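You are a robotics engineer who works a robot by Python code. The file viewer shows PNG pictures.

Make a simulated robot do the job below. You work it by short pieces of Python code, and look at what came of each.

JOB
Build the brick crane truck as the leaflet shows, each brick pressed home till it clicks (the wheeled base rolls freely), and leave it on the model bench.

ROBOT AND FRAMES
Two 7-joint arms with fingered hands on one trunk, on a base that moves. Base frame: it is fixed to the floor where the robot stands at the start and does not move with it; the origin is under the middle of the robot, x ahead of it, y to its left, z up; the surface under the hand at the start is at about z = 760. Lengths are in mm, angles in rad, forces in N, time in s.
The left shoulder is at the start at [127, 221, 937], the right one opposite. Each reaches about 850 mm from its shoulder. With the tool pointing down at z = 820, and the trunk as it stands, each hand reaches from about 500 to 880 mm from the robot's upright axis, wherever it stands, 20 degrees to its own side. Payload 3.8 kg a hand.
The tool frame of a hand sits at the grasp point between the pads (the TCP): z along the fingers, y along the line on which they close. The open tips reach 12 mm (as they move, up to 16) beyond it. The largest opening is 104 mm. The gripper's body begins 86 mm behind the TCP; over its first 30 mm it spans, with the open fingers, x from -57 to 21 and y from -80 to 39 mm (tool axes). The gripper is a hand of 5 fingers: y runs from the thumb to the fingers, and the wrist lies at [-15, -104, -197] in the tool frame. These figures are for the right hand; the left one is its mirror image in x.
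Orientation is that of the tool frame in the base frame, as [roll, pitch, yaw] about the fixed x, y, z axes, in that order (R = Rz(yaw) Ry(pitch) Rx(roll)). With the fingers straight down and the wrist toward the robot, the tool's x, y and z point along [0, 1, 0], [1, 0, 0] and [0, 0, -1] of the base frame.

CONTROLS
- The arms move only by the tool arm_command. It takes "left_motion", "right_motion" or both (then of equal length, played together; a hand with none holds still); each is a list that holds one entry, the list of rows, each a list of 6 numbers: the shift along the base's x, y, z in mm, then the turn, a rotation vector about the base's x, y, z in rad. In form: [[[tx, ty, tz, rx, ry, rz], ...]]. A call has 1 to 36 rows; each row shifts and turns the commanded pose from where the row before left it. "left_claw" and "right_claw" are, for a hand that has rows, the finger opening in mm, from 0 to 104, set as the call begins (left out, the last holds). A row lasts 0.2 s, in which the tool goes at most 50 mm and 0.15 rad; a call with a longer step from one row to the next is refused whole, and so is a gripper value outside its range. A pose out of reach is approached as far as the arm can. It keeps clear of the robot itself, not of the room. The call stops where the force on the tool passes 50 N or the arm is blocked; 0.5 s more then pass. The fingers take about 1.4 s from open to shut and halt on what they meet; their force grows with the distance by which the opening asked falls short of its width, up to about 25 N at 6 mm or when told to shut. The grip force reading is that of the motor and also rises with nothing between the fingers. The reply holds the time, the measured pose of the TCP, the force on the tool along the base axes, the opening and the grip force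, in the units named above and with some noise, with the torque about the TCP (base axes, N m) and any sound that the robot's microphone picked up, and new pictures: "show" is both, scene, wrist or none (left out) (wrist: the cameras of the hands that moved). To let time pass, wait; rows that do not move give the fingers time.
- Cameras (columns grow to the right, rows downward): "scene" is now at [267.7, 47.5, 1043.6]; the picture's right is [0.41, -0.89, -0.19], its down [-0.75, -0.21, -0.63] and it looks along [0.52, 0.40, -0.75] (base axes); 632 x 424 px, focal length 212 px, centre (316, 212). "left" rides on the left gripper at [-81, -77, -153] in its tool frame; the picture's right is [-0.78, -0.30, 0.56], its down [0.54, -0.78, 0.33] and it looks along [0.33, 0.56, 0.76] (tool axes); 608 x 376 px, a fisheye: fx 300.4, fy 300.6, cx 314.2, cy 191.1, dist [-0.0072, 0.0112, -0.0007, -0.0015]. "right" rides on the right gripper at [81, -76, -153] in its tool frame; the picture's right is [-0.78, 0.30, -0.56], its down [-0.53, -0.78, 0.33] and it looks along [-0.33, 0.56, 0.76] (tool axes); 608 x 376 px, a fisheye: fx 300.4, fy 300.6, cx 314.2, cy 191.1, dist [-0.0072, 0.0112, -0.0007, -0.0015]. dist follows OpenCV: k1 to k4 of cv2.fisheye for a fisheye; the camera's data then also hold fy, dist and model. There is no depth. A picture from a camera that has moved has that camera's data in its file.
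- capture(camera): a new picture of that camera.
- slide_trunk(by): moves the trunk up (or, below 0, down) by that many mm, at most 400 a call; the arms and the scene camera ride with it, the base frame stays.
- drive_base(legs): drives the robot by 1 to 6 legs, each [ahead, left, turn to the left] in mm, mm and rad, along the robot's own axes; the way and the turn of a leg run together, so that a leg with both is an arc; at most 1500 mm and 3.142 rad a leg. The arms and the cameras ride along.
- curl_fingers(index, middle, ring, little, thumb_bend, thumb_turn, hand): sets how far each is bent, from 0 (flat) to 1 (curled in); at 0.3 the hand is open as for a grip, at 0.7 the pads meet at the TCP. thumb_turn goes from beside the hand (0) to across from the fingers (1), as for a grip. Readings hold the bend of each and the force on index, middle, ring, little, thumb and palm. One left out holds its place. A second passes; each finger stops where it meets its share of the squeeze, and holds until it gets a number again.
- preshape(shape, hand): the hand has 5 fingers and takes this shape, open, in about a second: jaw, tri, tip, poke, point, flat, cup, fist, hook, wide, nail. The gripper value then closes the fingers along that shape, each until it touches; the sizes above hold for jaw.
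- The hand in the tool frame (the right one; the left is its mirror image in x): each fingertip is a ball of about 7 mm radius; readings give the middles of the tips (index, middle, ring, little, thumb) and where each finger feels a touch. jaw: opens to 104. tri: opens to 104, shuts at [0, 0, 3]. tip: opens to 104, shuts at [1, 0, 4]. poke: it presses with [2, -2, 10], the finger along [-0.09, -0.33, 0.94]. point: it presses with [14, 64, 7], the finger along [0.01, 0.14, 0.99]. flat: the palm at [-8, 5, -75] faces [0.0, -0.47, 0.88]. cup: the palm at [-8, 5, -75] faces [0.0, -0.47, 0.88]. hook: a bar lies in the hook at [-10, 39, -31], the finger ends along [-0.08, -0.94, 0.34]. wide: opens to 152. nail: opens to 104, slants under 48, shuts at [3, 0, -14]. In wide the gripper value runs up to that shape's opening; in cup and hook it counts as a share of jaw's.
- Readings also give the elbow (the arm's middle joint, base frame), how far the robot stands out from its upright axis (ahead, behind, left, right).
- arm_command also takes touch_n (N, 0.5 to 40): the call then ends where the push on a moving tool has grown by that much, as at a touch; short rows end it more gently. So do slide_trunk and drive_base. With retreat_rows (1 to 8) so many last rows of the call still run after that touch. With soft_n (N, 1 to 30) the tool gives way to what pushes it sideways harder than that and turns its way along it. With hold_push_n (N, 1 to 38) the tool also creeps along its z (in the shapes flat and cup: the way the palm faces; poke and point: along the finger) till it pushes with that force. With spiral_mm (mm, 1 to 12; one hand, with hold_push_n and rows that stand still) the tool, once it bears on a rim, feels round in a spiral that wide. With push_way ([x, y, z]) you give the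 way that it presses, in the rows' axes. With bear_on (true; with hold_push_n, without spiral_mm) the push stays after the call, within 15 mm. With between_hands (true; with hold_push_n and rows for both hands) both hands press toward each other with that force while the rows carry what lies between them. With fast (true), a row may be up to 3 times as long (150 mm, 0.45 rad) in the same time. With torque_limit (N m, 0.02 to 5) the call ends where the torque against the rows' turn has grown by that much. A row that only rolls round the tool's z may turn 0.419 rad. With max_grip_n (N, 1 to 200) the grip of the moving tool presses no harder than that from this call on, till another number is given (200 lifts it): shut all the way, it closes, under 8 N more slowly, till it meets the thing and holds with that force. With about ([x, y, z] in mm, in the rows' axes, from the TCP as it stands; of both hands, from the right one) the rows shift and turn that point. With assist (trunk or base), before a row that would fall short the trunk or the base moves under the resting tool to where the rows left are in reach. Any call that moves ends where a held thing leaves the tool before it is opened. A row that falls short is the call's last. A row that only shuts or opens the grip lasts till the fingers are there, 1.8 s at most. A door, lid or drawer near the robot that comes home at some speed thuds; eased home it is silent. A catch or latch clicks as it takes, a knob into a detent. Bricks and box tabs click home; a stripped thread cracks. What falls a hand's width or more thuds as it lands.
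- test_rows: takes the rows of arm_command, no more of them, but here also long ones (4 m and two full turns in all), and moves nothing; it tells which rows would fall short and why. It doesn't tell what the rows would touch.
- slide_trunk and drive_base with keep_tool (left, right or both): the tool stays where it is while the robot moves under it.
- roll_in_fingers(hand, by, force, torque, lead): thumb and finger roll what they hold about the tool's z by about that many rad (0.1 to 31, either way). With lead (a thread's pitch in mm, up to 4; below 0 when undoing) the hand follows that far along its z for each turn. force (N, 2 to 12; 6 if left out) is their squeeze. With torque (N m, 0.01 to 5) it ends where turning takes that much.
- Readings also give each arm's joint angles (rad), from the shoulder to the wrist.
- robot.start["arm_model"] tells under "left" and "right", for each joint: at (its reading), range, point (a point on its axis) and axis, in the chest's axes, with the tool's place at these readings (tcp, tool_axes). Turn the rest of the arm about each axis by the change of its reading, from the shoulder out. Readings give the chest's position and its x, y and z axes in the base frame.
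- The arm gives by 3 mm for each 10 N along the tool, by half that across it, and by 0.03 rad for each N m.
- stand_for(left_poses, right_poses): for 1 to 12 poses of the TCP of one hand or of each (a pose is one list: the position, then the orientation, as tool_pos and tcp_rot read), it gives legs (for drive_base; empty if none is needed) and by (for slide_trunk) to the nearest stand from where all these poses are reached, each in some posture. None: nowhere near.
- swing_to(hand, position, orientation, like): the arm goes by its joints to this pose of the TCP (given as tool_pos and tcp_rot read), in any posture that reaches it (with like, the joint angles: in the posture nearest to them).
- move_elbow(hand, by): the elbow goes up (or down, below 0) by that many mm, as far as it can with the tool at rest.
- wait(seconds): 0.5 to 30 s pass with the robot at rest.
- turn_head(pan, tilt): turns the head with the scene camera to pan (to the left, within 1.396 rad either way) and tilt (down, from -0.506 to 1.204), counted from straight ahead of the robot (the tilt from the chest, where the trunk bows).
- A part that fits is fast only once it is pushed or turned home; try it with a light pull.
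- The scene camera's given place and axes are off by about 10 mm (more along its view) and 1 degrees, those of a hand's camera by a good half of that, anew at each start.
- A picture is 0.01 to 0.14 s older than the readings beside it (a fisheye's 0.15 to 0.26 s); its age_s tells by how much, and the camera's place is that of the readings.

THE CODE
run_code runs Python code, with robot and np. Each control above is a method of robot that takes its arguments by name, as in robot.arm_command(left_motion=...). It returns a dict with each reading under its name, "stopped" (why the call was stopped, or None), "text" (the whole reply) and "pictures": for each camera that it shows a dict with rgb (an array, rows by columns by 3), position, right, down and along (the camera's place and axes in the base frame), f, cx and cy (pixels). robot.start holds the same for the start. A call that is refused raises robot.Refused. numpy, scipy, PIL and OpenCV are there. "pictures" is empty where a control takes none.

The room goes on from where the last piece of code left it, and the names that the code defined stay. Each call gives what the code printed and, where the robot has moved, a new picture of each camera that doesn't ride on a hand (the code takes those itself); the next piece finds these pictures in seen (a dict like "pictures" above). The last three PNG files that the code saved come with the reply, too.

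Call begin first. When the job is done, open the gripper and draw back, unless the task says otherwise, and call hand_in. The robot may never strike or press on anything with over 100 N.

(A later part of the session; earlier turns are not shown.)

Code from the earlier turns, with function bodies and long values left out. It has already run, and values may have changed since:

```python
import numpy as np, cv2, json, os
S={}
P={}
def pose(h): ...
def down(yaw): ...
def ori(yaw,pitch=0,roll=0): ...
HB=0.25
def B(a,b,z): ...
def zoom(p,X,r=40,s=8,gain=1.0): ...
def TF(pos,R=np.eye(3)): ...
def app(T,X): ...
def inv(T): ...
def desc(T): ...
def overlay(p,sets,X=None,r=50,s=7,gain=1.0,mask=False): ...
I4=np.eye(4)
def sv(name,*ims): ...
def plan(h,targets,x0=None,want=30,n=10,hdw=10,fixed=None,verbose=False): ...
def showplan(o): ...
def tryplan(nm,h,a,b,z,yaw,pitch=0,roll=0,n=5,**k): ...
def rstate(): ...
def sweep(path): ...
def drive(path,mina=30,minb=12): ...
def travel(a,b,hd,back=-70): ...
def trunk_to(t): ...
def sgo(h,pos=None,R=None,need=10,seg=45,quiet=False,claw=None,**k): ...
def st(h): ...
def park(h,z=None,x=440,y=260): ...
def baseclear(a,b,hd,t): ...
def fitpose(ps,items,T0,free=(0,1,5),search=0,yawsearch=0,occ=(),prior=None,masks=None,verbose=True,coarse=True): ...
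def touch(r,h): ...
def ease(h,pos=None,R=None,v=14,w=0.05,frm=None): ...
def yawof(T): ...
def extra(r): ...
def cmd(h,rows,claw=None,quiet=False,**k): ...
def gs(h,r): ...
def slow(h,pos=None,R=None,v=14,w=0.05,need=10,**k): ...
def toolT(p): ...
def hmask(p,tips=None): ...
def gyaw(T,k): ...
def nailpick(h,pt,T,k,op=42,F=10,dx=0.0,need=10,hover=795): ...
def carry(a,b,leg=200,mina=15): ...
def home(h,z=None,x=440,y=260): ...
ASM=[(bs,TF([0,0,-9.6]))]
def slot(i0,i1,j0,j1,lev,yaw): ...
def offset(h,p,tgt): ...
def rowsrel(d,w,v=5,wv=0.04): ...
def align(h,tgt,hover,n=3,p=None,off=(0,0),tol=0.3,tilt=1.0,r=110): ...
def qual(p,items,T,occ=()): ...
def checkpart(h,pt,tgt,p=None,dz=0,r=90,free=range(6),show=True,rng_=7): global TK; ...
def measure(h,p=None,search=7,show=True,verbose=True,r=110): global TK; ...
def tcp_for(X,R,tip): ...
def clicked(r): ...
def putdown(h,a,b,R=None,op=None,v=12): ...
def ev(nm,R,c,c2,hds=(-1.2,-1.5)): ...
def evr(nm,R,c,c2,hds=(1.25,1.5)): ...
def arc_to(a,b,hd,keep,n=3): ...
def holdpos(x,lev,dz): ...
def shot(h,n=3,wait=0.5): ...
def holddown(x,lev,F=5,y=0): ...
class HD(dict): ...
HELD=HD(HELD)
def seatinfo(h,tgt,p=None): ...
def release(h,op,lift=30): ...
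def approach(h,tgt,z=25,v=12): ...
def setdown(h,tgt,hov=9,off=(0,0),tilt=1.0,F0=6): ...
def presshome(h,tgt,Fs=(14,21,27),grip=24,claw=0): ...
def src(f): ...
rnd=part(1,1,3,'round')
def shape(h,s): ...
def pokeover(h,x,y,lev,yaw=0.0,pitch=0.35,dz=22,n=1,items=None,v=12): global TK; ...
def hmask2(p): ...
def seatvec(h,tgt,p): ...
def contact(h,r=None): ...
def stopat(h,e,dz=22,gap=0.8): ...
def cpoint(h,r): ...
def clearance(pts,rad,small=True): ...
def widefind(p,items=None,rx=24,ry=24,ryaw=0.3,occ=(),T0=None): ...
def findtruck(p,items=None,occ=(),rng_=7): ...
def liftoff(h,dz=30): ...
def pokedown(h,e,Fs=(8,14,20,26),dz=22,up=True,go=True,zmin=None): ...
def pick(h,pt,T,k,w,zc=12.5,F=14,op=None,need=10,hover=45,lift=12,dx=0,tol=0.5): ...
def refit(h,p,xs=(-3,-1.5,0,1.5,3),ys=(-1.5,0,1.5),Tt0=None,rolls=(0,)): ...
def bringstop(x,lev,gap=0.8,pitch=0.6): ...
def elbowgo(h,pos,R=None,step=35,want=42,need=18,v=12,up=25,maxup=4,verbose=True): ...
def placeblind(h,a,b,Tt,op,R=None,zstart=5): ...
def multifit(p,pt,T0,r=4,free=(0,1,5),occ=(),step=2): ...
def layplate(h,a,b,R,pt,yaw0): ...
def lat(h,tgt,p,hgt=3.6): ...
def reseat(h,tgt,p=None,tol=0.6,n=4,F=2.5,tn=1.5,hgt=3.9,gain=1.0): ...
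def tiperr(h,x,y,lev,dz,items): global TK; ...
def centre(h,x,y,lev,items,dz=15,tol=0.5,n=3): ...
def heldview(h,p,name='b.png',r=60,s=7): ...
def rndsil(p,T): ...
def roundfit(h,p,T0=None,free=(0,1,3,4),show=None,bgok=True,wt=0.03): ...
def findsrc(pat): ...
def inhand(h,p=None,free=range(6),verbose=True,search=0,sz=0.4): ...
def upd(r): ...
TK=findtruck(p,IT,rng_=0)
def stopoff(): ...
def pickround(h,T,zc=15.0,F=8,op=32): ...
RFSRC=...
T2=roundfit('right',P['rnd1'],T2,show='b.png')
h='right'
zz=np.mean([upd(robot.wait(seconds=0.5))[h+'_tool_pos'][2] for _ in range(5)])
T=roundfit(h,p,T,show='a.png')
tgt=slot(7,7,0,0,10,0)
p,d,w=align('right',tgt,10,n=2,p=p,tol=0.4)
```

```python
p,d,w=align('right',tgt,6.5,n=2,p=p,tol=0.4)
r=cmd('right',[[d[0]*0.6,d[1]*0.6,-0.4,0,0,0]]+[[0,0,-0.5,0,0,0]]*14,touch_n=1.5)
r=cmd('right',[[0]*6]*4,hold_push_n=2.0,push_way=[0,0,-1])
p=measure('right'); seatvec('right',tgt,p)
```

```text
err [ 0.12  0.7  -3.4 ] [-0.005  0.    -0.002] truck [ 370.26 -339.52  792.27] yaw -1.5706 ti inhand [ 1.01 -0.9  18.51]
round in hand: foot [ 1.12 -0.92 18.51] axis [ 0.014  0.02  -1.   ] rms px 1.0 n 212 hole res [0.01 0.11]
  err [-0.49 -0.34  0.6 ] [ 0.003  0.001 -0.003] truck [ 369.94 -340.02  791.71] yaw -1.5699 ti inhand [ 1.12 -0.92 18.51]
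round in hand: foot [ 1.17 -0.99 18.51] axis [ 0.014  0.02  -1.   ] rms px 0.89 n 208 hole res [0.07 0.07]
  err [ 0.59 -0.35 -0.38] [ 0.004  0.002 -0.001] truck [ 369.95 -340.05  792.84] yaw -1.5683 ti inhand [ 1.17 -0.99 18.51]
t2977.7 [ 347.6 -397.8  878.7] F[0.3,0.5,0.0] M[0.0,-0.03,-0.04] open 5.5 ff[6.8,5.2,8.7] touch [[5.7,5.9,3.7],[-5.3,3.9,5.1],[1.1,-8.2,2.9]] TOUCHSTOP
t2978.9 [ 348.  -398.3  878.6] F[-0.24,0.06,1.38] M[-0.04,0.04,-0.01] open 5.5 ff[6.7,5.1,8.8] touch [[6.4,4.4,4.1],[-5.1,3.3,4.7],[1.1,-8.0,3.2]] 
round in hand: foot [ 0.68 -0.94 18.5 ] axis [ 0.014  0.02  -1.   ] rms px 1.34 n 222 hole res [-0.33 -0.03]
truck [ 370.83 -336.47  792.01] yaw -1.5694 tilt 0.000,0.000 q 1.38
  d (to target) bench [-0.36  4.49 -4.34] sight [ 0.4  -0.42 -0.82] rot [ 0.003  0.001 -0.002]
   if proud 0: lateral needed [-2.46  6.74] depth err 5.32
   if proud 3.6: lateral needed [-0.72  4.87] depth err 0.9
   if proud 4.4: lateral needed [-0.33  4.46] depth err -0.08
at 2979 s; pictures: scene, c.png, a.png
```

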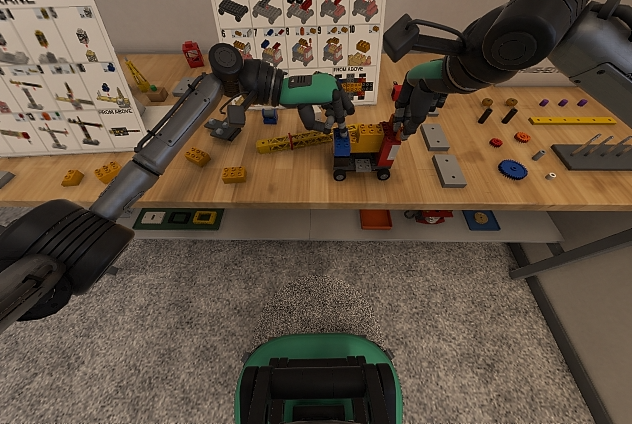

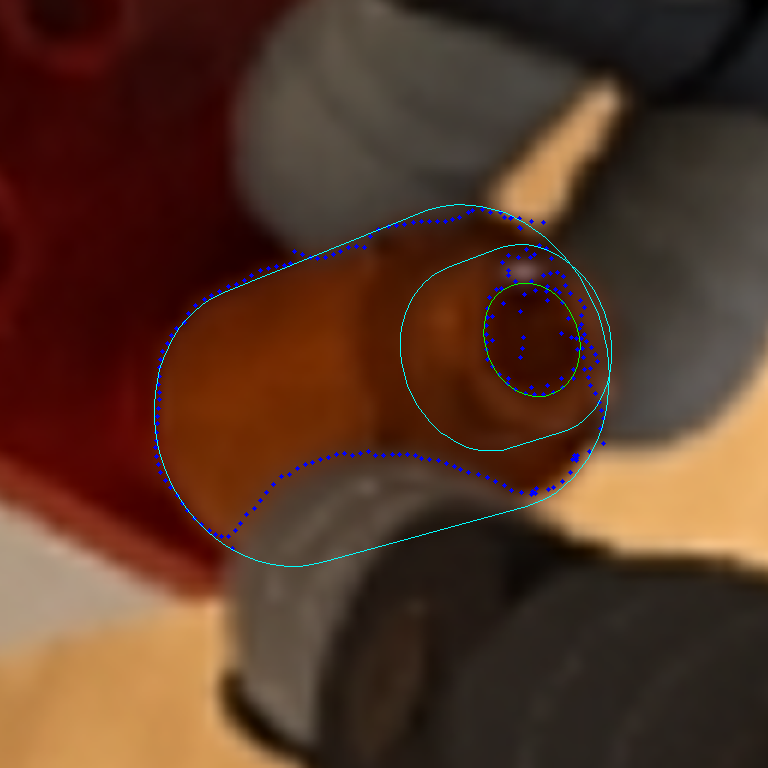

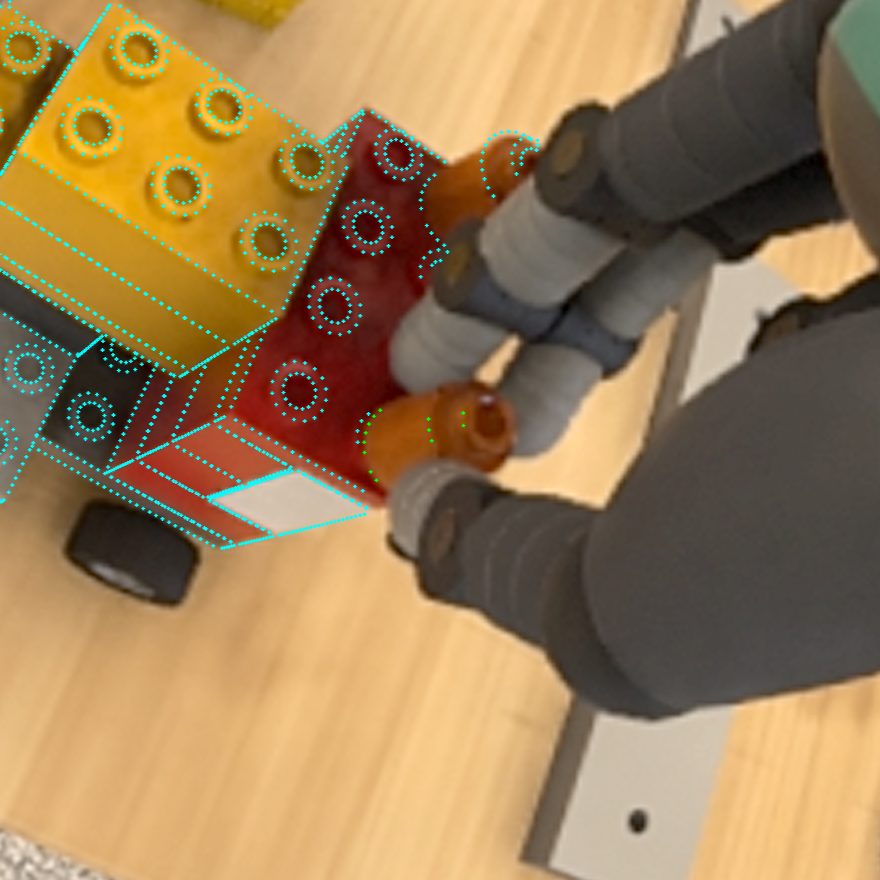

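```python
cmd('right',[[0,0,1.2,0,0,0]]*3+[[0]*6],quiet=True)
p=measure('right',verbose=False)
print('stop tip',app(inv(TK),pose('left')[0]+pose('left')[1]@np.array(S['left_fingertips'][0])).round(1))
r=cmd('left',[[0]*6]*8,hold_push_n=3,push_way=[0,0,-1])
p=measure('right',verbose=False)
print('stop tip',app(inv(TK),pose('left')[0]+pose('left')[1]@np.array(S['left_fingertips'][0])).round(1))
p,d,w=align('right',tgt,6.5,n=2,p=p,tol=0.4)
r=cmd('right',[[d[0]*0.6,d[1]*0.6,-0.4,0,0,0]]+[[0,0,-0.4,0,0,0]]*14,touch_n=1.5)
r=cmd('right',[[0]*6]*4,hold_push_n=2.0,push_way=[0,0,-1])
p=measure('right'); seatvec('right',tgt,p); print(S['left_wrist_force'])
```

```text
round in hand: foot [ 1.22 -0.94 18.51] axis [ 0.014  0.02  -1.   ] rms px 0.73 n 168 hole res [0.11 0.08]
stop tip [-43.7  -0.3  58.3]
t2982.8 [ 372.9 -289.5  851.9] F[-0.26,-0.07,2.39] M[-0.04,0.0,-0.01] open 0.0 ff[2.1,0.0,0.1] touch [[1.3,3.8,9.4],-,-] 
round in hand: foot [ 0.89 -0.9  18.51] axis [ 0.014  0.02  -1.   ] rms px 0.62 n 154 hole res [-0.03  0.04]
stop tip [-46.8   1.   57.2]
  err [-0.93  3.52 -0.71] [ 0.003  0.001 -0.003] truck [ 370.69 -336.82  792.42] yaw -1.5695 ti inhand [ 0.89 -0.9  18.51]
round in hand: foot [ 1.01 -0.82 18.51] axis [ 0.014  0.02  -1.   ] rms px 0.64 n 157 hole res [0.05 0.12]
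  err [0.47 1.12 0.5 ] [-0.004  0.     0.007] truck [ 371.04 -335.35  792.54] yaw -1.5693 ti inhand [ 1.01 -0.82 18.51]
round in hand: foot [ 1.03 -0.76 18.51] axis [ 0.014  0.02  -1.   ] rms px 0.68 n 171 hole res [-0.01  0.22]
  err [-1.05 -3.97  0.08] [-0.005  0.001 -0.003] truck [ 371.09 -338.94  791.61] yaw -1.5706 ti inhand [ 1.03 -0.76 18.51]
t2988.5 [ 346.7 -395.6  879.2] F[-0.3,0.3,1.1] M[-0.04,-0.02,0.0] open 5.5 ff[7.1,4.7,8.5] touch [[6.3,5.4,4.4],[-4.5,3.7,4.1],[1.6,-8.1,2.4]] TOUCHSTOP
t2989.4 [ 346.9 -395.7  879. ] F[-0.19,-0.1,1.51] M[0.0,-0.04,-0.04] open 5.6 ff[7.2,4.8,8.6] touch [[6.4,5.9,3.4],[-5.1,4.2,4.6],[0.8,-7.2,2.9]] 
round in hand: foot [ 1.15 -0.98 18.51] axis [ 0.014  0.02  -1.   ] rms px 1.0 n 208 hole res [0.08 0.07]
truck [ 371.25 -337.73  792.17] yaw -1.5706 tilt 0.000,0.000 q 1.37
  d (to target) bench [ 0.36  0.5  -4.04] sight [ 0.4  -0.42 -0.82] rot [ 0.001  0.002 -0.002]
   if proud 0: lateral needed [-1.59  2.58] depth err 4.95
   if proud 3.6: lateral needed [0.15 0.73] depth err 0.54
   if proud 4.4: lateral needed [0.54 0.32] depth err -0.44
[0.1, -0.5, 0.3]
at 2990 s; pictures: scene, c.png, a.png
```

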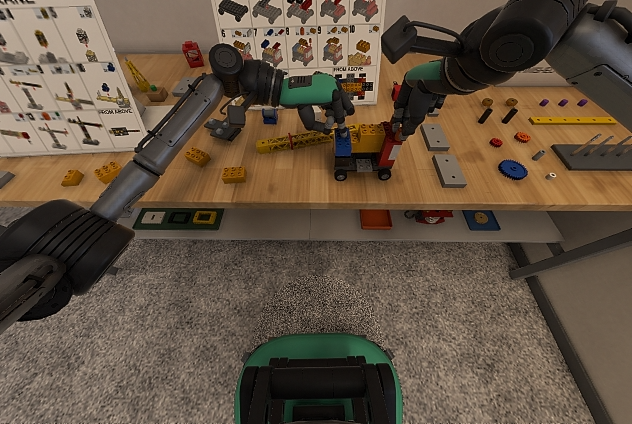

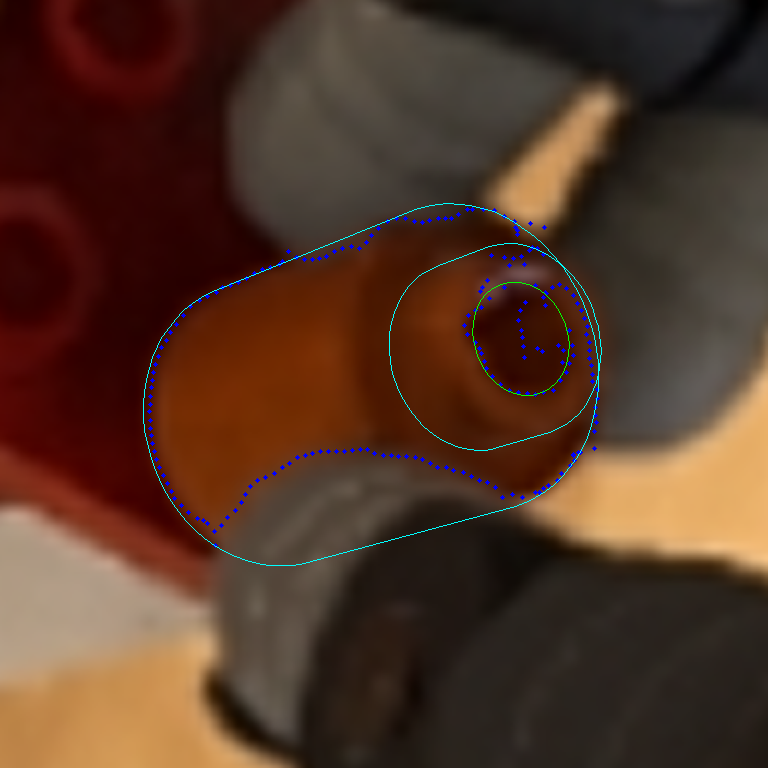

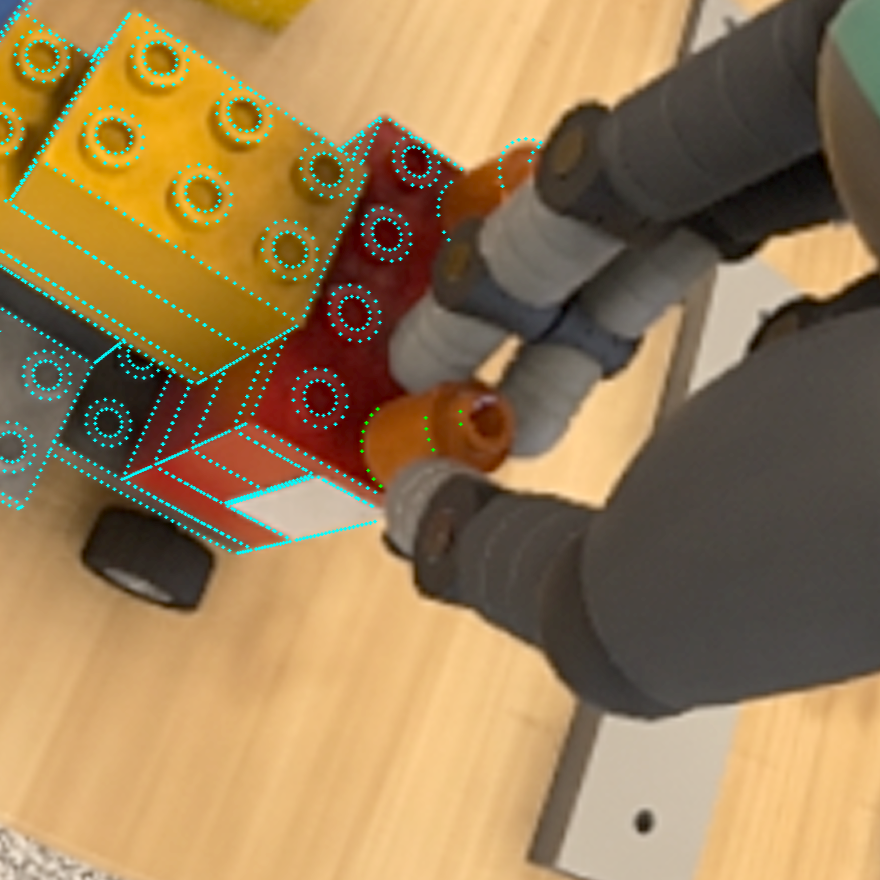

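```python
ok=False
for F in (3.5,5,7):
    r=cmd('right',[[0]*6]*6,claw=0,max_grip_n=12,hold_push_n=F,push_way=[0,0,-1]); ok=clicked(r); print('left',S['left_wrist_force'])
    if ok: break
print(ok); p=measure('right'); seatvec('right',tgt,p)
```

```text
t2991.5 [ 347.5 -396.4  876.5] F[-0.34,0.03,2.26] M[-0.01,0.01,0.02] open 5.8 ff[9.2,4.8,12.0] touch [[6.9,6.3,5.1],[-4.5,5.1,5.4],[1.1,-7.1,2.7]] 
left [-1.0, 0.8, 0.9]
t2993.1 [ 346.1 -396.6  874.4] F[0.01,0.27,3.38] M[0.03,-0.05,-0.01] open 5.7 ff[9.5,5.9,12.1] touch [[6.0,5.9,3.6],[-4.4,4.6,4.1],[1.2,-7.9,2.8]] 
left [0.8, 0.8, 0.9]
t2994.5 [ 346.  -396.2  874. ] F[-0.79,-0.27,6.15] M[-0.03,-0.04,-0.01] open 5.8 ff[9.9,5.8,12.8] touch [[6.1,5.6,3.6],[-5.5,4.6,3.9],[1.1,-7.1,2.4]] 
left [-0.1, 0.4, 0.0]
False
round in hand: foot [ 0.06  0.42 18.52] axis [ 0.014  0.02  -1.   ] rms px 1.81 n 244 hole res [-0.19  0.26]
truck [ 370.15 -338.89  792.13] yaw -1.5712 tilt 0.000,0.000 q 1.38
  d (to target) bench [-1.07  0.49  0.59] sight [ 0.4  -0.42 -0.81] rot [ 0.001  0.005 -0.003]
   if proud 0: lateral needed [-0.78  0.19] depth err -0.72
   if proud 3.6: lateral needed [ 1.02 -1.68] depth err -5.16
   if proud 4.4: lateral needed [ 1.42 -2.1 ] depth err -6.15
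at 2995 s; pictures: scene, c.png, a.png
```

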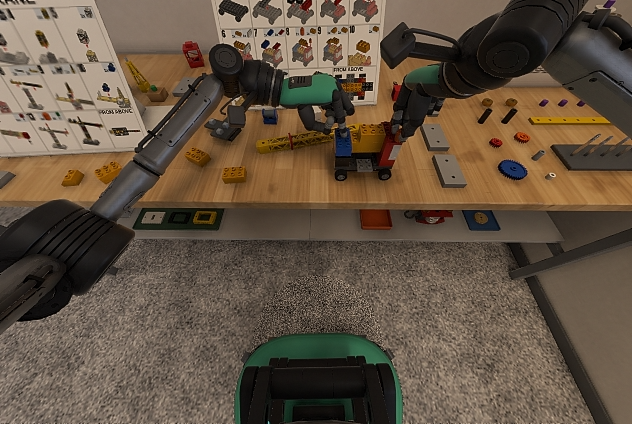

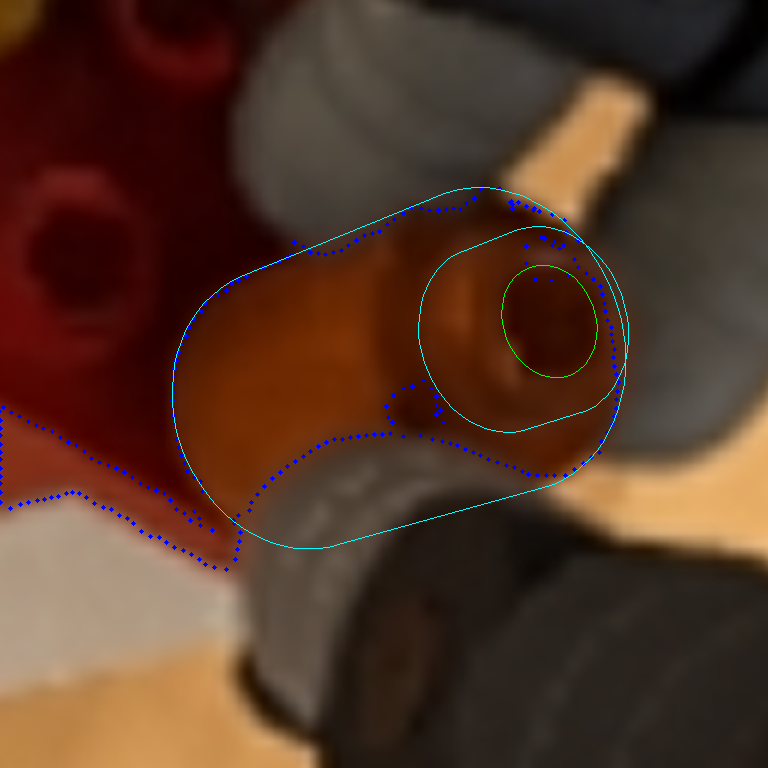

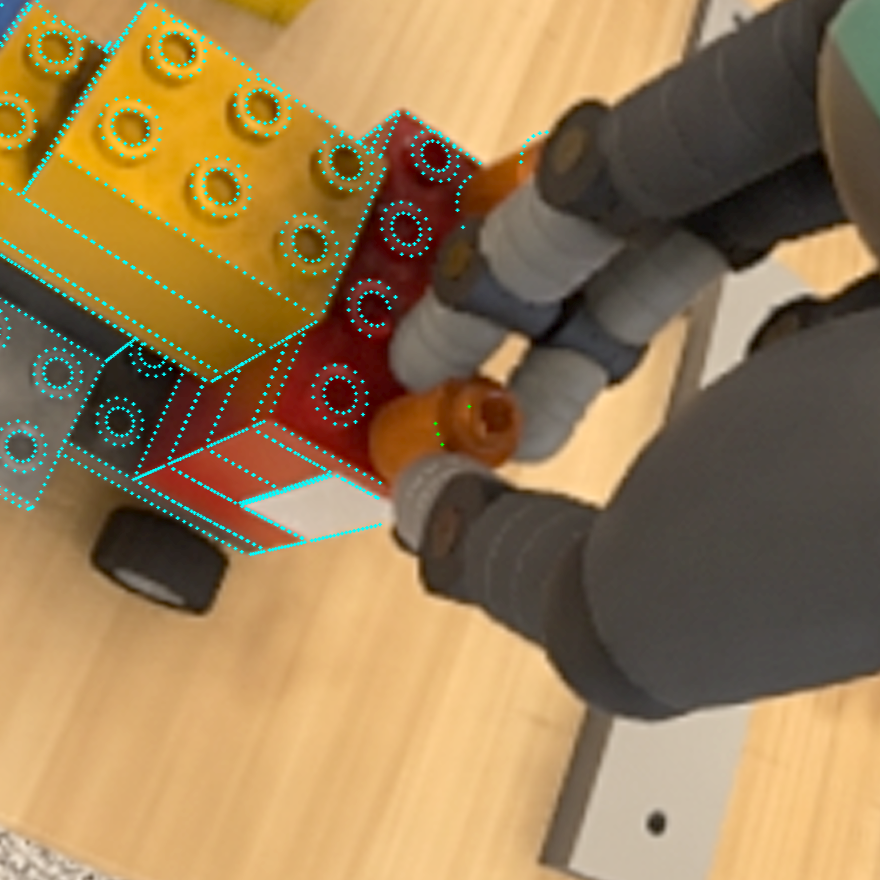

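```python
for F in (9,12,15):
    r=cmd('right',[[0]*6]*7,claw=0,max_grip_n=22,hold_push_n=F,push_way=[0,0,-1]); ok=clicked(r); print('left',S['left_wrist_force'])
    if ok: break
print(r['text'])
print(ok); p=measure('right'); seatvec('right',tgt,p)
pl_=shot('left'); sv('b.png',zoom(pl_,app(TK,[56,0,75]),55,8,1.3))
```

```text
>>> heard: click, pop, click, pop 2996.9
['heard: click, pop, click, pop']
t2996.9 [ 344.4 -395.9  872.9] F[-3.31,-1.27,8.17] M[0.03,0.06,-0.03] open 2.8 ff[11.5,7.7,20.5] touch [[6.7,8.4,4.4],[-5.5,3.1,-0.7],[3.6,-5.2,2.5]] 
left [0.7, -0.4, 0.7]
clock: 2996.9
left_tool_pos: [432.6, -188.8, 854.4]
left_tcp_rot: [2.538, 0.0, 0.211]
left_wrist_force: [0.7, -0.4, 0.7]
left_mean force: [-0.06, 0.28, 0.07]
left_moment: [0.0, 0.0, 0.02]
left_opening: 0.0
left_grip_force: 0.0
left_shape: poke
left_bend: [0.71, 0.93, 0.95, 0.96, 1.0, 1.0]
left_finger forces: [0.0, 0.0, 0.0, 0.0, 0.0, 0.1]
left_fingertips: [[-1.6, 0.5, 3.3], [9.3, -3.3, -46.1], [24.8, -7.4, -55.1], [37.3, -9.7, -61.9], [-6.1, -3.8, -41.2]]
left_joint angles: [1.148, 0.36, -0.761, 1.358, 1.869, -1.148, -1.087]
left_elbow: [96.1, 104.2, 887.8]
right_tool_pos: [431.6, -298.4, 872.9]
right_tcp_rot: [3.117, -0.014, 1.827]
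right_wrist_force: [-4.7, -1.9, 8.1]
right_mean force: [-3.31, -1.27, 8.17]
right_moment: [0.03, 0.06, -0.03]
right_opening: 2.8
right_grip_force: 21.3
right_shape: tri
right_bend: [0.65, 0.73, 1.0, 1.0, 0.66, 1.0]
right_finger forces: [11.5, 7.7, 0.0, 0.0, 20.5, 0.1]
right_fingertips: [[10.6, 10.1, 4.7], [-9.6, -0.5, -0.3], [-25.1, -3.7, -65.6], [-37.2, -4.6, -69.5], [3.0, -10.4, 2.2]]
right_touch: [[6.7, 8.4, 4.4], [-5.5, 3.1, -0.7], -, -, [3.6, -5.2, 2.5]]
right_joint angles: [1.25, 0.93, -0.873, 2.154, 0.824, -1.555, 0.976]
right_elbow: [230.1, -635.2, 957.4]
right joints allow a turn about the tool's z of: [2.094, -3.665]
trunk travel left (down, up): [-139.0, 318.0]
robot x, y, heading: [-128.3, -271.2, 0.253]
stands out: [639.0, 365.0, 384.0, 517.0]
chest position: [-85.7, -260.0, 1059.3]
chest axes: [[0.935, 0.2421, -0.2592], [-0.2507, 0.9681, -0.0002], [0.2509, 0.0652, 0.9658]]
head pan, tilt: [0.0, 0.75]
heard: click, pop, click, pop
stops so far: 3
True
round in hand: foot [ 0.51 -1.48 18.49] axis [ 0.014  0.02  -1.   ] rms px 18.87 n 445 hole res [-0.02 -0.01]
truck [ 370.02 -336.41  792.48] yaw -1.5600 tilt 0.000,0.000 q 1.34
  d (to target) bench [3.19 1.99 2.15] sight [ 0.4  -0.42 -0.82] rot [0.001 0.005 0.005]
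   if proud 0: lateral needed [4.24 0.88] depth err -2.64
   if proud 3.6: lateral needed [ 5.99 -0.97] depth err -7.05
   if proud 4.4: lateral needed [ 6.38 -1.39] depth err -8.03
at 2998 s; pictures: scene, c.png, a.png, b.png
```

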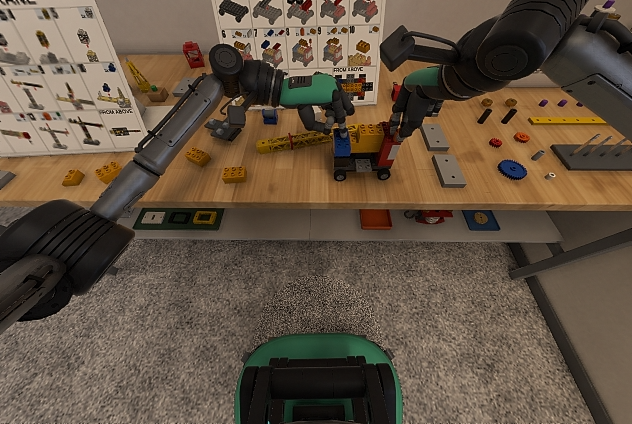

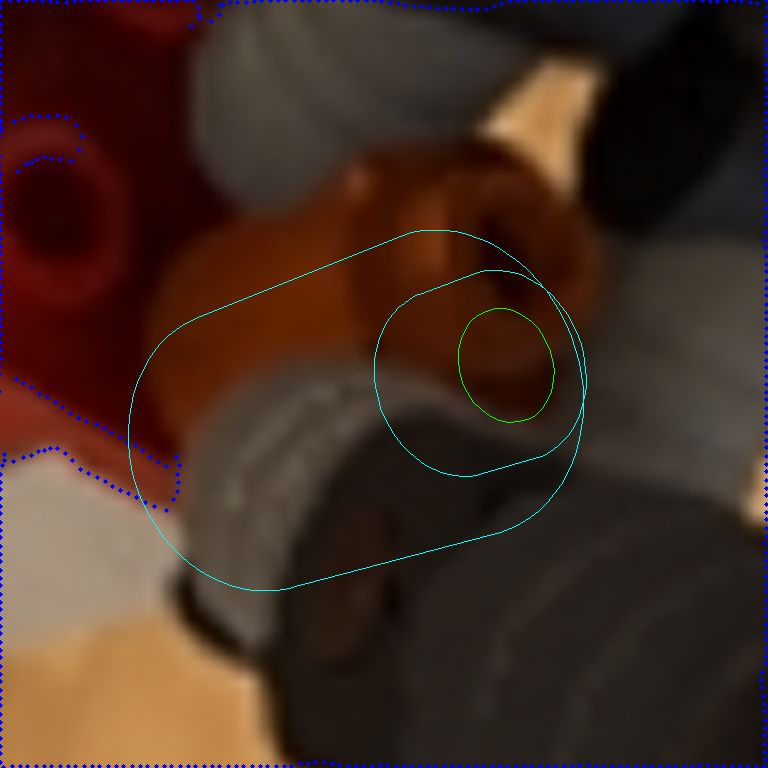

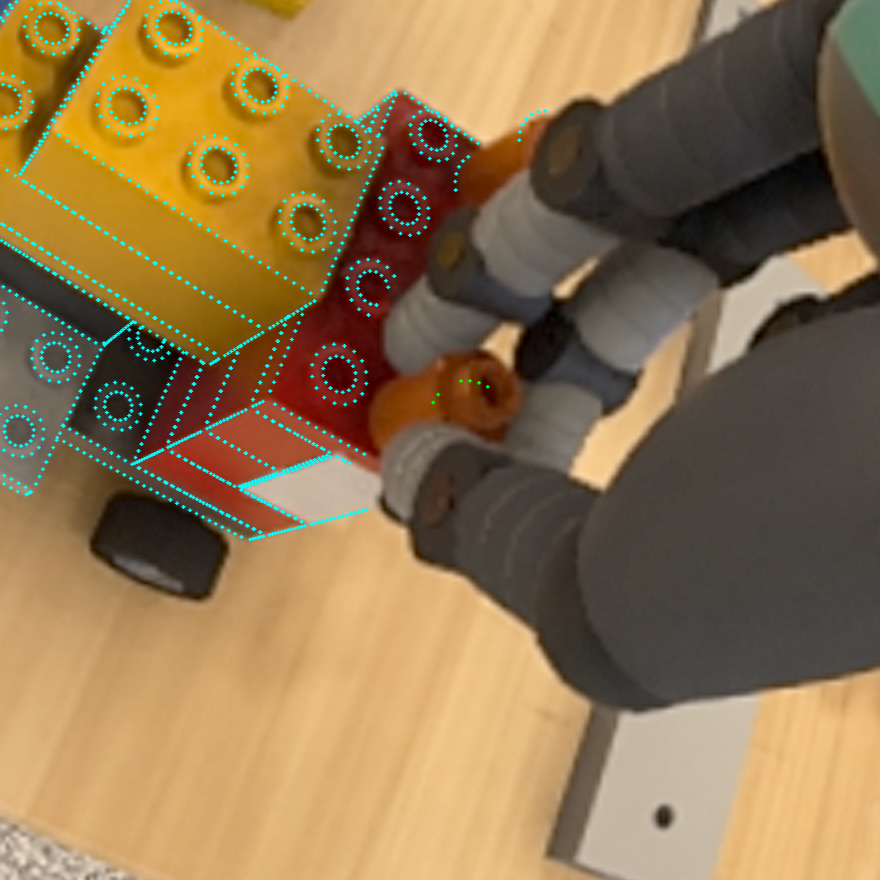

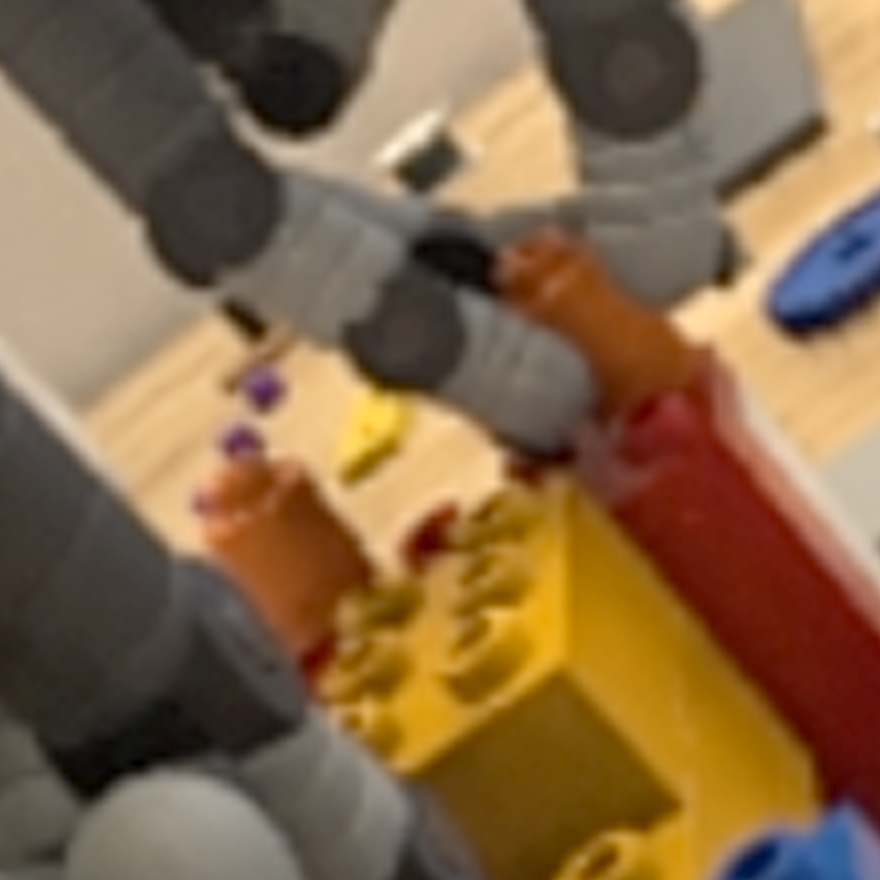

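```python
cmd('right',[[0]*6]*5,claw=0,max_grip_n=5,hold_push_n=3,push_way=[0,0,-1])
cmd('right',[[0]*6]*4,hold_push_n=1,push_way=[0,0,-1])
r=cmd('right',[[0]*6]*7,claw=22,max_grip_n=5); HELD.pop('right')
p=shot('right'); sv('b.png',zoom(p,app(TK,[56,-24,75]),60,7,1.3)); print(S['right_fingertips'],S['right_finger forces'])
```

```text
t2999.5 [ 346.9 -396.7  873.6] F[-2.46,-0.84,3.89] M[0.01,0.0,0.0] open 4.9 ff[8.6,5.7,4.0] touch [[8.3,7.9,5.2],[-4.9,3.5,1.6],[-0.8,-5.1,2.0]] 
t3000.5 [ 347.  -396.8  874. ] F[-1.19,-0.86,1.28] M[0.04,0.0,0.0] open 5.1 ff[8.2,5.0,3.9] touch [[7.8,8.4,4.9],[-5.2,3.1,1.9],[0.5,-5.2,2.2]] 
t3003.2 [ 347.4 -396.8  873.4] F[-0.17,-0.19,0.27] M[0.02,0.02,-0.01] open 21.8 ff[0.1,0.0,0.0] touchNone 
[[7.5, 17.8, 4.2], [-9.0, 18.0, 4.5], [-25.1, -7.2, -55.0], [-35.8, -7.9, -62.4], [0.0, -18.6, 3.1]] [0.0, 0.1, 0.0, 0.0, 0.1, 0.0]
at 3004 s; pictures: scene, b.png
```

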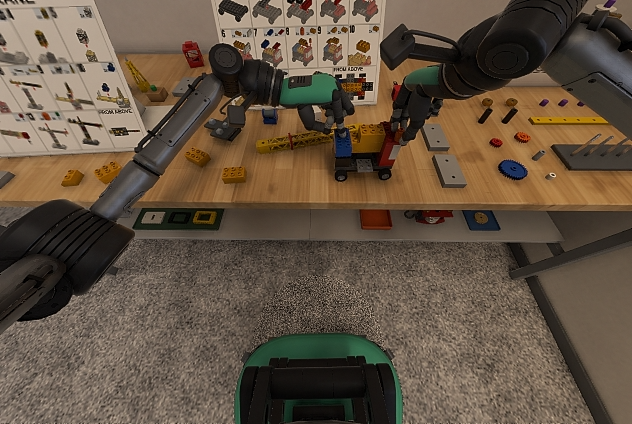

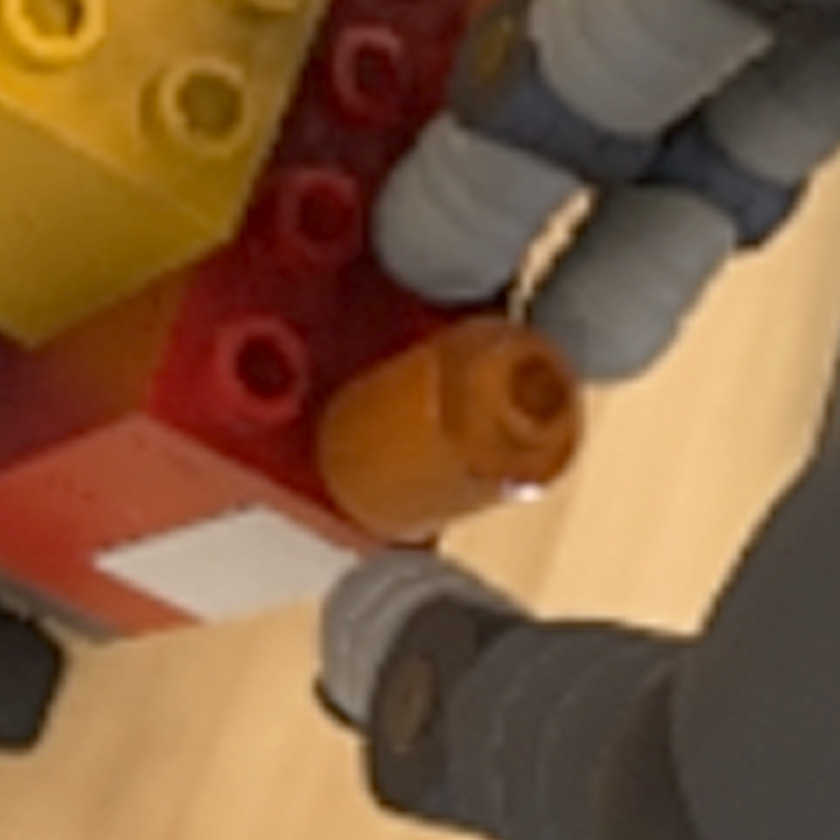

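```python
h='right'
cmd(h,[[0,0,1.5,0,0,0]]*2+rowsrel(np.array([0,0,50.]),np.zeros(3),v=6),quiet=True)
p,T=checkpart('right',rnd,tgt,free=(0,1),r=70,rng_=0)
shape('right','poke')
IT=ASM+[(rnd,tgt)]
e=pokeover('right',56,-24,13,yaw=0.0,pitch=0.15,dz=26,items=IT)
e=centre('right',56.5,-25.5,13,IT,dz=16)
r=cmd(h,[[0,0,-0.7,0,0,0]]*10,touch_n=1.2)
ok=pokedown(h,None,Fs=(2.5,5,8),go=False,up=False); print(ok,S['left_wrist_force'])
p=shot(h); TK=findtruck(p,IT,rng_=0); sv('b.png',overlay(p,[(IT,TK)],X=app(TK,[56,-24,80]),r=60,s=7,gain=1.3))
```

```text
height only 0.16 q 0.69 | free [-0.78  1.23  0.16] [ 0.  0. -0.] q 1.47 | truck [ 370.24 -337.18  791.99] yaw -1.5528  q 1.4
  tip err [ 6.   1.6 -2.1] [ 369.85 -336.44  792.54] yaw -1.5497  1.08
  tip err [  4.6   4.8 -11.9] [ 369.8  -332.69  792.7 ] yaw -1.5497  1.37 [ 2.4 -1.8  2.3]
  tip err [-1.6 -1.2  0.7] [ 369.87 -332.15  792.31] yaw -1.5503  1.38 [ 2.4 -1.8  2.3]
  tip err [ 0.2 -0.   0.9] [ 369.42 -332.78  792.  ] yaw -1.5507  1.39 [ 2.4 -1.8  2.3]
t3018.8 [ 346.9 -393.5  890. ] F[-0.6,-0.2,1.0] M[0.01,-0.02,-0.01] open 0.3 ff[1.2,0.0,0.0] touch [[5.0,3.1,10.2],-,-] TOUCHSTOP
    F [-0.4, -0.05, 1.78] tip [ 56.6 -22.7  95.3] contact [ 56.1 -21.2  87.6] other F [-0.19, 0.0, 2.33] tip in tool [2.0, 1.6, 2.9]
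    F [1.33, -0.36, 3.82] tip [ 59.2 -22.1  93.7] contact [ 58.2 -21.   87.1] other F [-0.13, 0.63, 2.3] tip in tool [1.8, 0.3, 2.0]
  >>> heard: click 3024.0
['heard: click']
    F [3.05, 0.24, 7.21] tip [ 57.7 -23.8  92. ] contact [ 56.7 -23.4  85.7] other F [-0.41, 0.4, 2.16] tip in tool [2.6, -2.0, 1.7]
True [-0.2, -0.2, 3.8]
at 3025 s; pictures: scene, a.png, b.png
```

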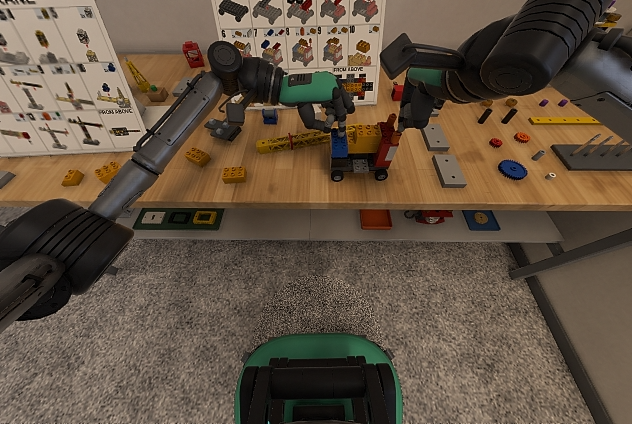

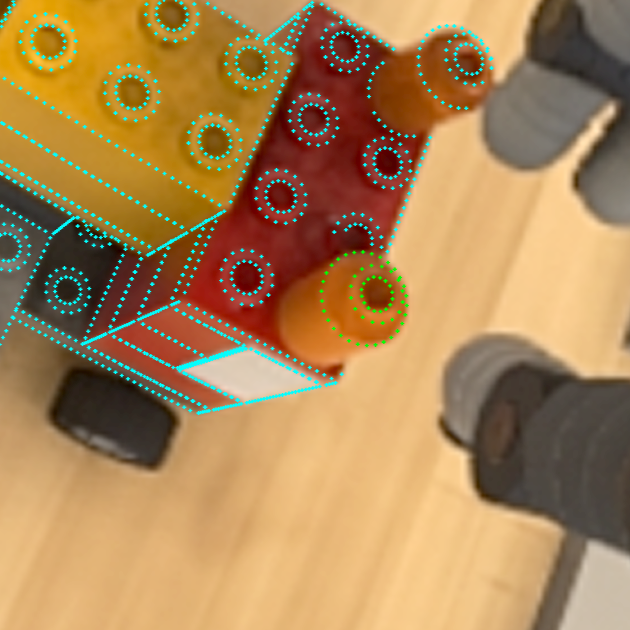

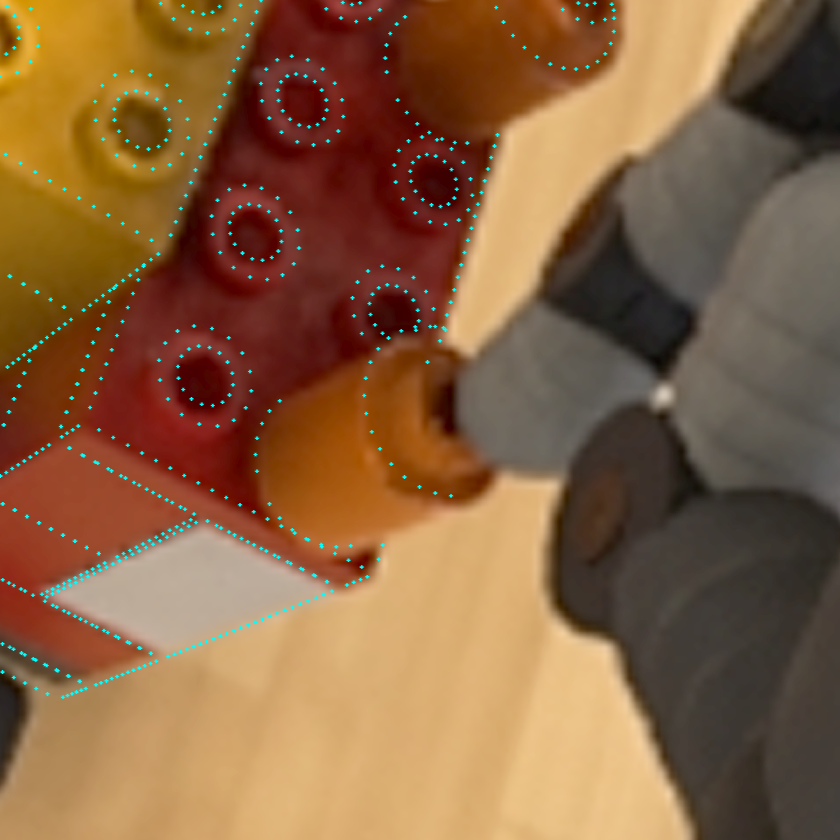

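```python
liftoff('right',32); ASM.append((rnd,tgt))
cmd('left',[[0,0,2,0,0,0]]*3+[[0]*6],quiet=True)
slow('right',app(TK,[95,10,125]),ori(HB,0.0),v=8)
p=shot('right',n=5); TK=findtruck(p,rng_=7); print(desc(TK))
IT0=ASM[:-2]
TK=fitpose([p],IT0,TK,free=(0,1,2,5),occ=[(a,TK@b) for a,b in ASM[-2:]],prior=lambda T:4*(T[2,3]-792.2)**2/0.25,verbose=False,coarse=False)
for a,b in ASM[-2:]:
    T=fitpose([p],[(rnd,I4)],TK@b,free=(0,1),search=1.5,verbose=False); print((inv(TK@b)@T)[:3,3].round(2),qual(p,[(rnd,I4)],T))
sv('a.png',overlay(p,[(ASM,TK)],X=app(TK,[56,0,75]),r=70,s=6,gain=1.3))
pl_=shot('left',n=5); Tl=findtruck(pl_,rng_=0); sv('b.png',overlay(pl_,[(ASM[-2:],Tl)],X=app(TK,[56,0,75]),r=55,s=8,gain=1.3))
```

```text
[ 363.66 -335.38  791.96] yaw -1.6644 tilt 0.000,0.000
[ 0.23 -1.67  0.  ] 1.62
[-0.29  0.17  0.  ] 1.74
at 3031 s; pictures: scene, a.png, b.png
```

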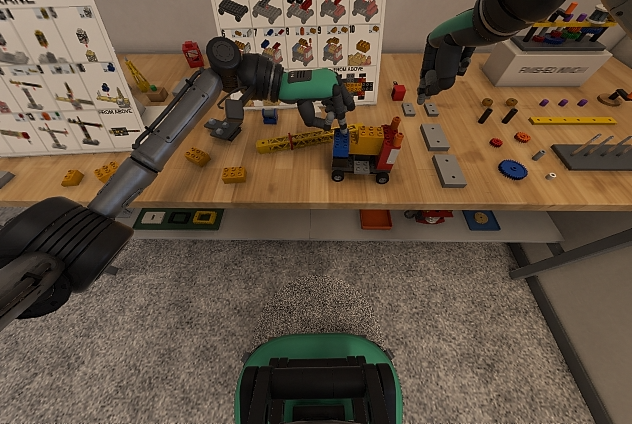

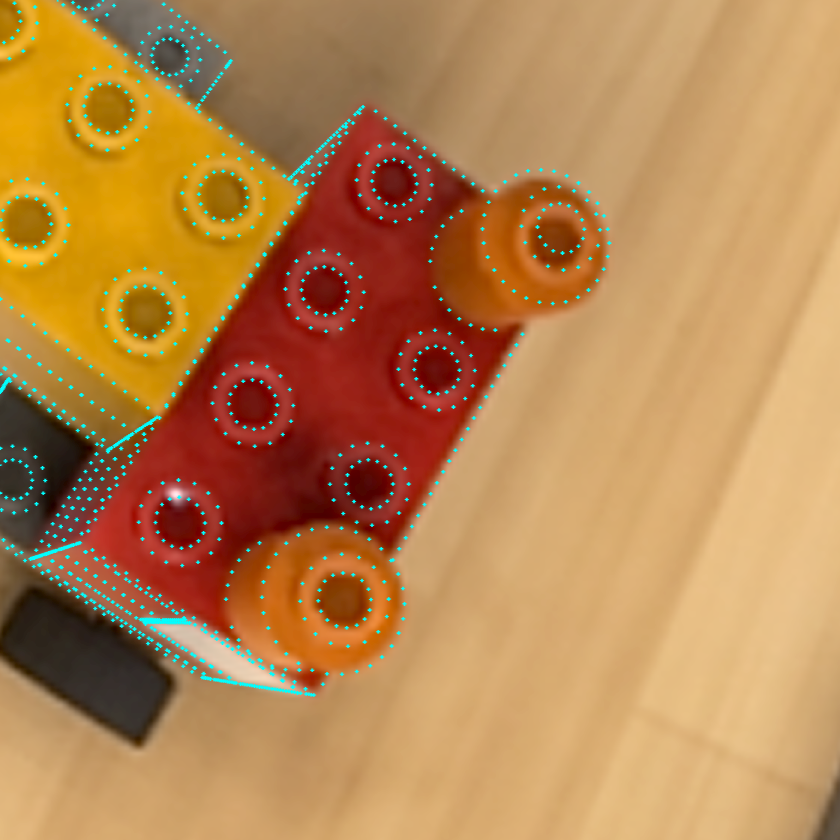

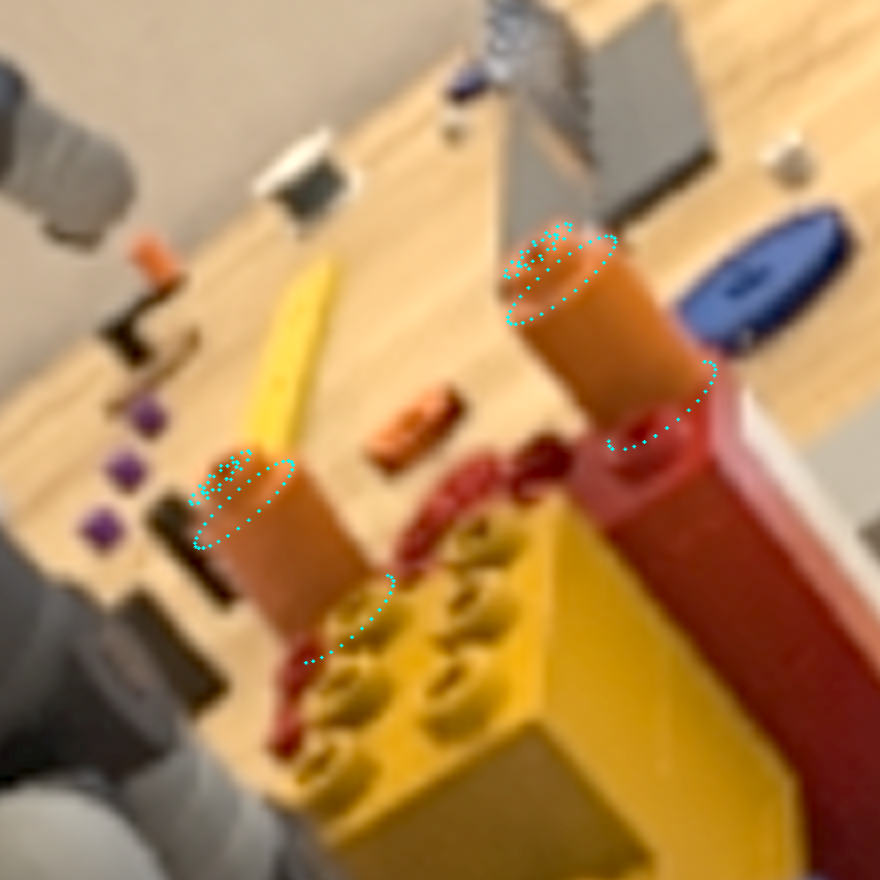

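```python
liftoff('left',20); bringstop(-48,8,gap=1.2)
IT=ASM; h='right'
e=pokeover('right',56,23,13,yaw=-0.05,pitch=0.27,dz=26,items=IT)
e=centre('right',56,22.0,13,IT,dz=16)
r=cmd(h,[[0,0,-0.7,0,0,0]]*10,touch_n=1.2)
def pokeflat(h,Fs,gain=0.6,bias=(0,0)):
    o='left' if h=='right' else 'right'; c=np.zeros(3)
    for F in Fs:
        r=cmd(h,[[c[0]/2,c[1]/2,0,0,0,0]]*2+[[0]*6]*5,hold_push_n=F,push_way=[0,0,-1],quiet=True); cp=cpoint(h,r); f=np.array(r[h+'_mean force'])
        print('    F',f,'tip',app(inv(TK),pose(h)[0]+pose(h)[1]@np.array(S[h+'_fingertips'][0])).round(1),'contact',None if cp is None else cp.round(1),'other',r.get(o+'_mean force'),'tip in tool',S[h+'_fingertips'][0])
        if clicked(r): return True
        c=np.clip(gain*(f+B(bias[0],bias[1],0))*[1,1,0],-1.5,1.5)
    return False
ok=pokeflat(h,(2.5,4,5.5,7,8)); print(ok)
p=shot(h); TK=findtruck(p,IT,rng_=0); sv('b.png',overlay(p,[(IT,TK)],X=app(TK,[56,24,80]),r=60,s=7,gain=1.3))
```

```text
stop err [ 0.7 -0.1 -0.7]
t3040.6 [ 371.5 -287.   853.9] F[0.8,0.0,0.5] M[0.0,-0.01,0.02] open 0.0 ff[0.0,0.0,0.0] touchNone TOUCHSTOP
t3041.2 [ 370.3 -287.1  854.8] F[-0.05,0.19,0.26] M[-0.01,0.02,-0.03] open 0.0 ff[0.0,0.0,0.0] touchNone 
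  stop tip [-46.1  -0.5  60.6]
  tip err [-0.1 -0.8 -0.9] [ 363.94 -336.15  792.26] yaw -1.6633  1.47
  tip err [ -1.1  -0.6 -10.9] [ 363.95 -336.14  792.23] yaw -1.6632  1.44 [1.5 0.1 2.5]
  tip err [ 0.5 -0.2  0.1] [ 364.79 -335.66  792.53] yaw -1.6633  1.44 [1.5 0.1 2.5]
  tip err [-0.8 -0.2  0.4] [ 363.41 -335.58  792.42] yaw -1.6636  1.45 [1.5 0.1 2.5]
  tip err [ 0.  -0.2 -0.3] [ 364.2  -336.48  792.93] yaw -1.6639  1.43 [1.5 0.1 2.5]
t3051.3 [ 380.5 -394.9  888. ] F[-0.6,-0.3,0.8] M[-0.01,-0.01,0.0] open 0.3 ff[1.5,0.0,0.0] touch [[1.6,0.1,9.3],-,-] TOUCHSTOP
    F [0.28 0.42 2.09] tip [54.4 22.2 91.8] contact [55.1 23.8 86.2] other [-0.03, -0.09, -0.12] tip in tool [2.6, -0.5, 3.5]
  >>> heard: click 3054.7
['heard: click']
    F [0.38 0.04 3.61] tip [55.8 25.2 91. ] contact [54.9 26.6 86.4] other [0.05, 0.19, 0.01] tip in tool [1.7, 2.6, 4.2]
True
at 3055 s; pictures: scene, b.png
```

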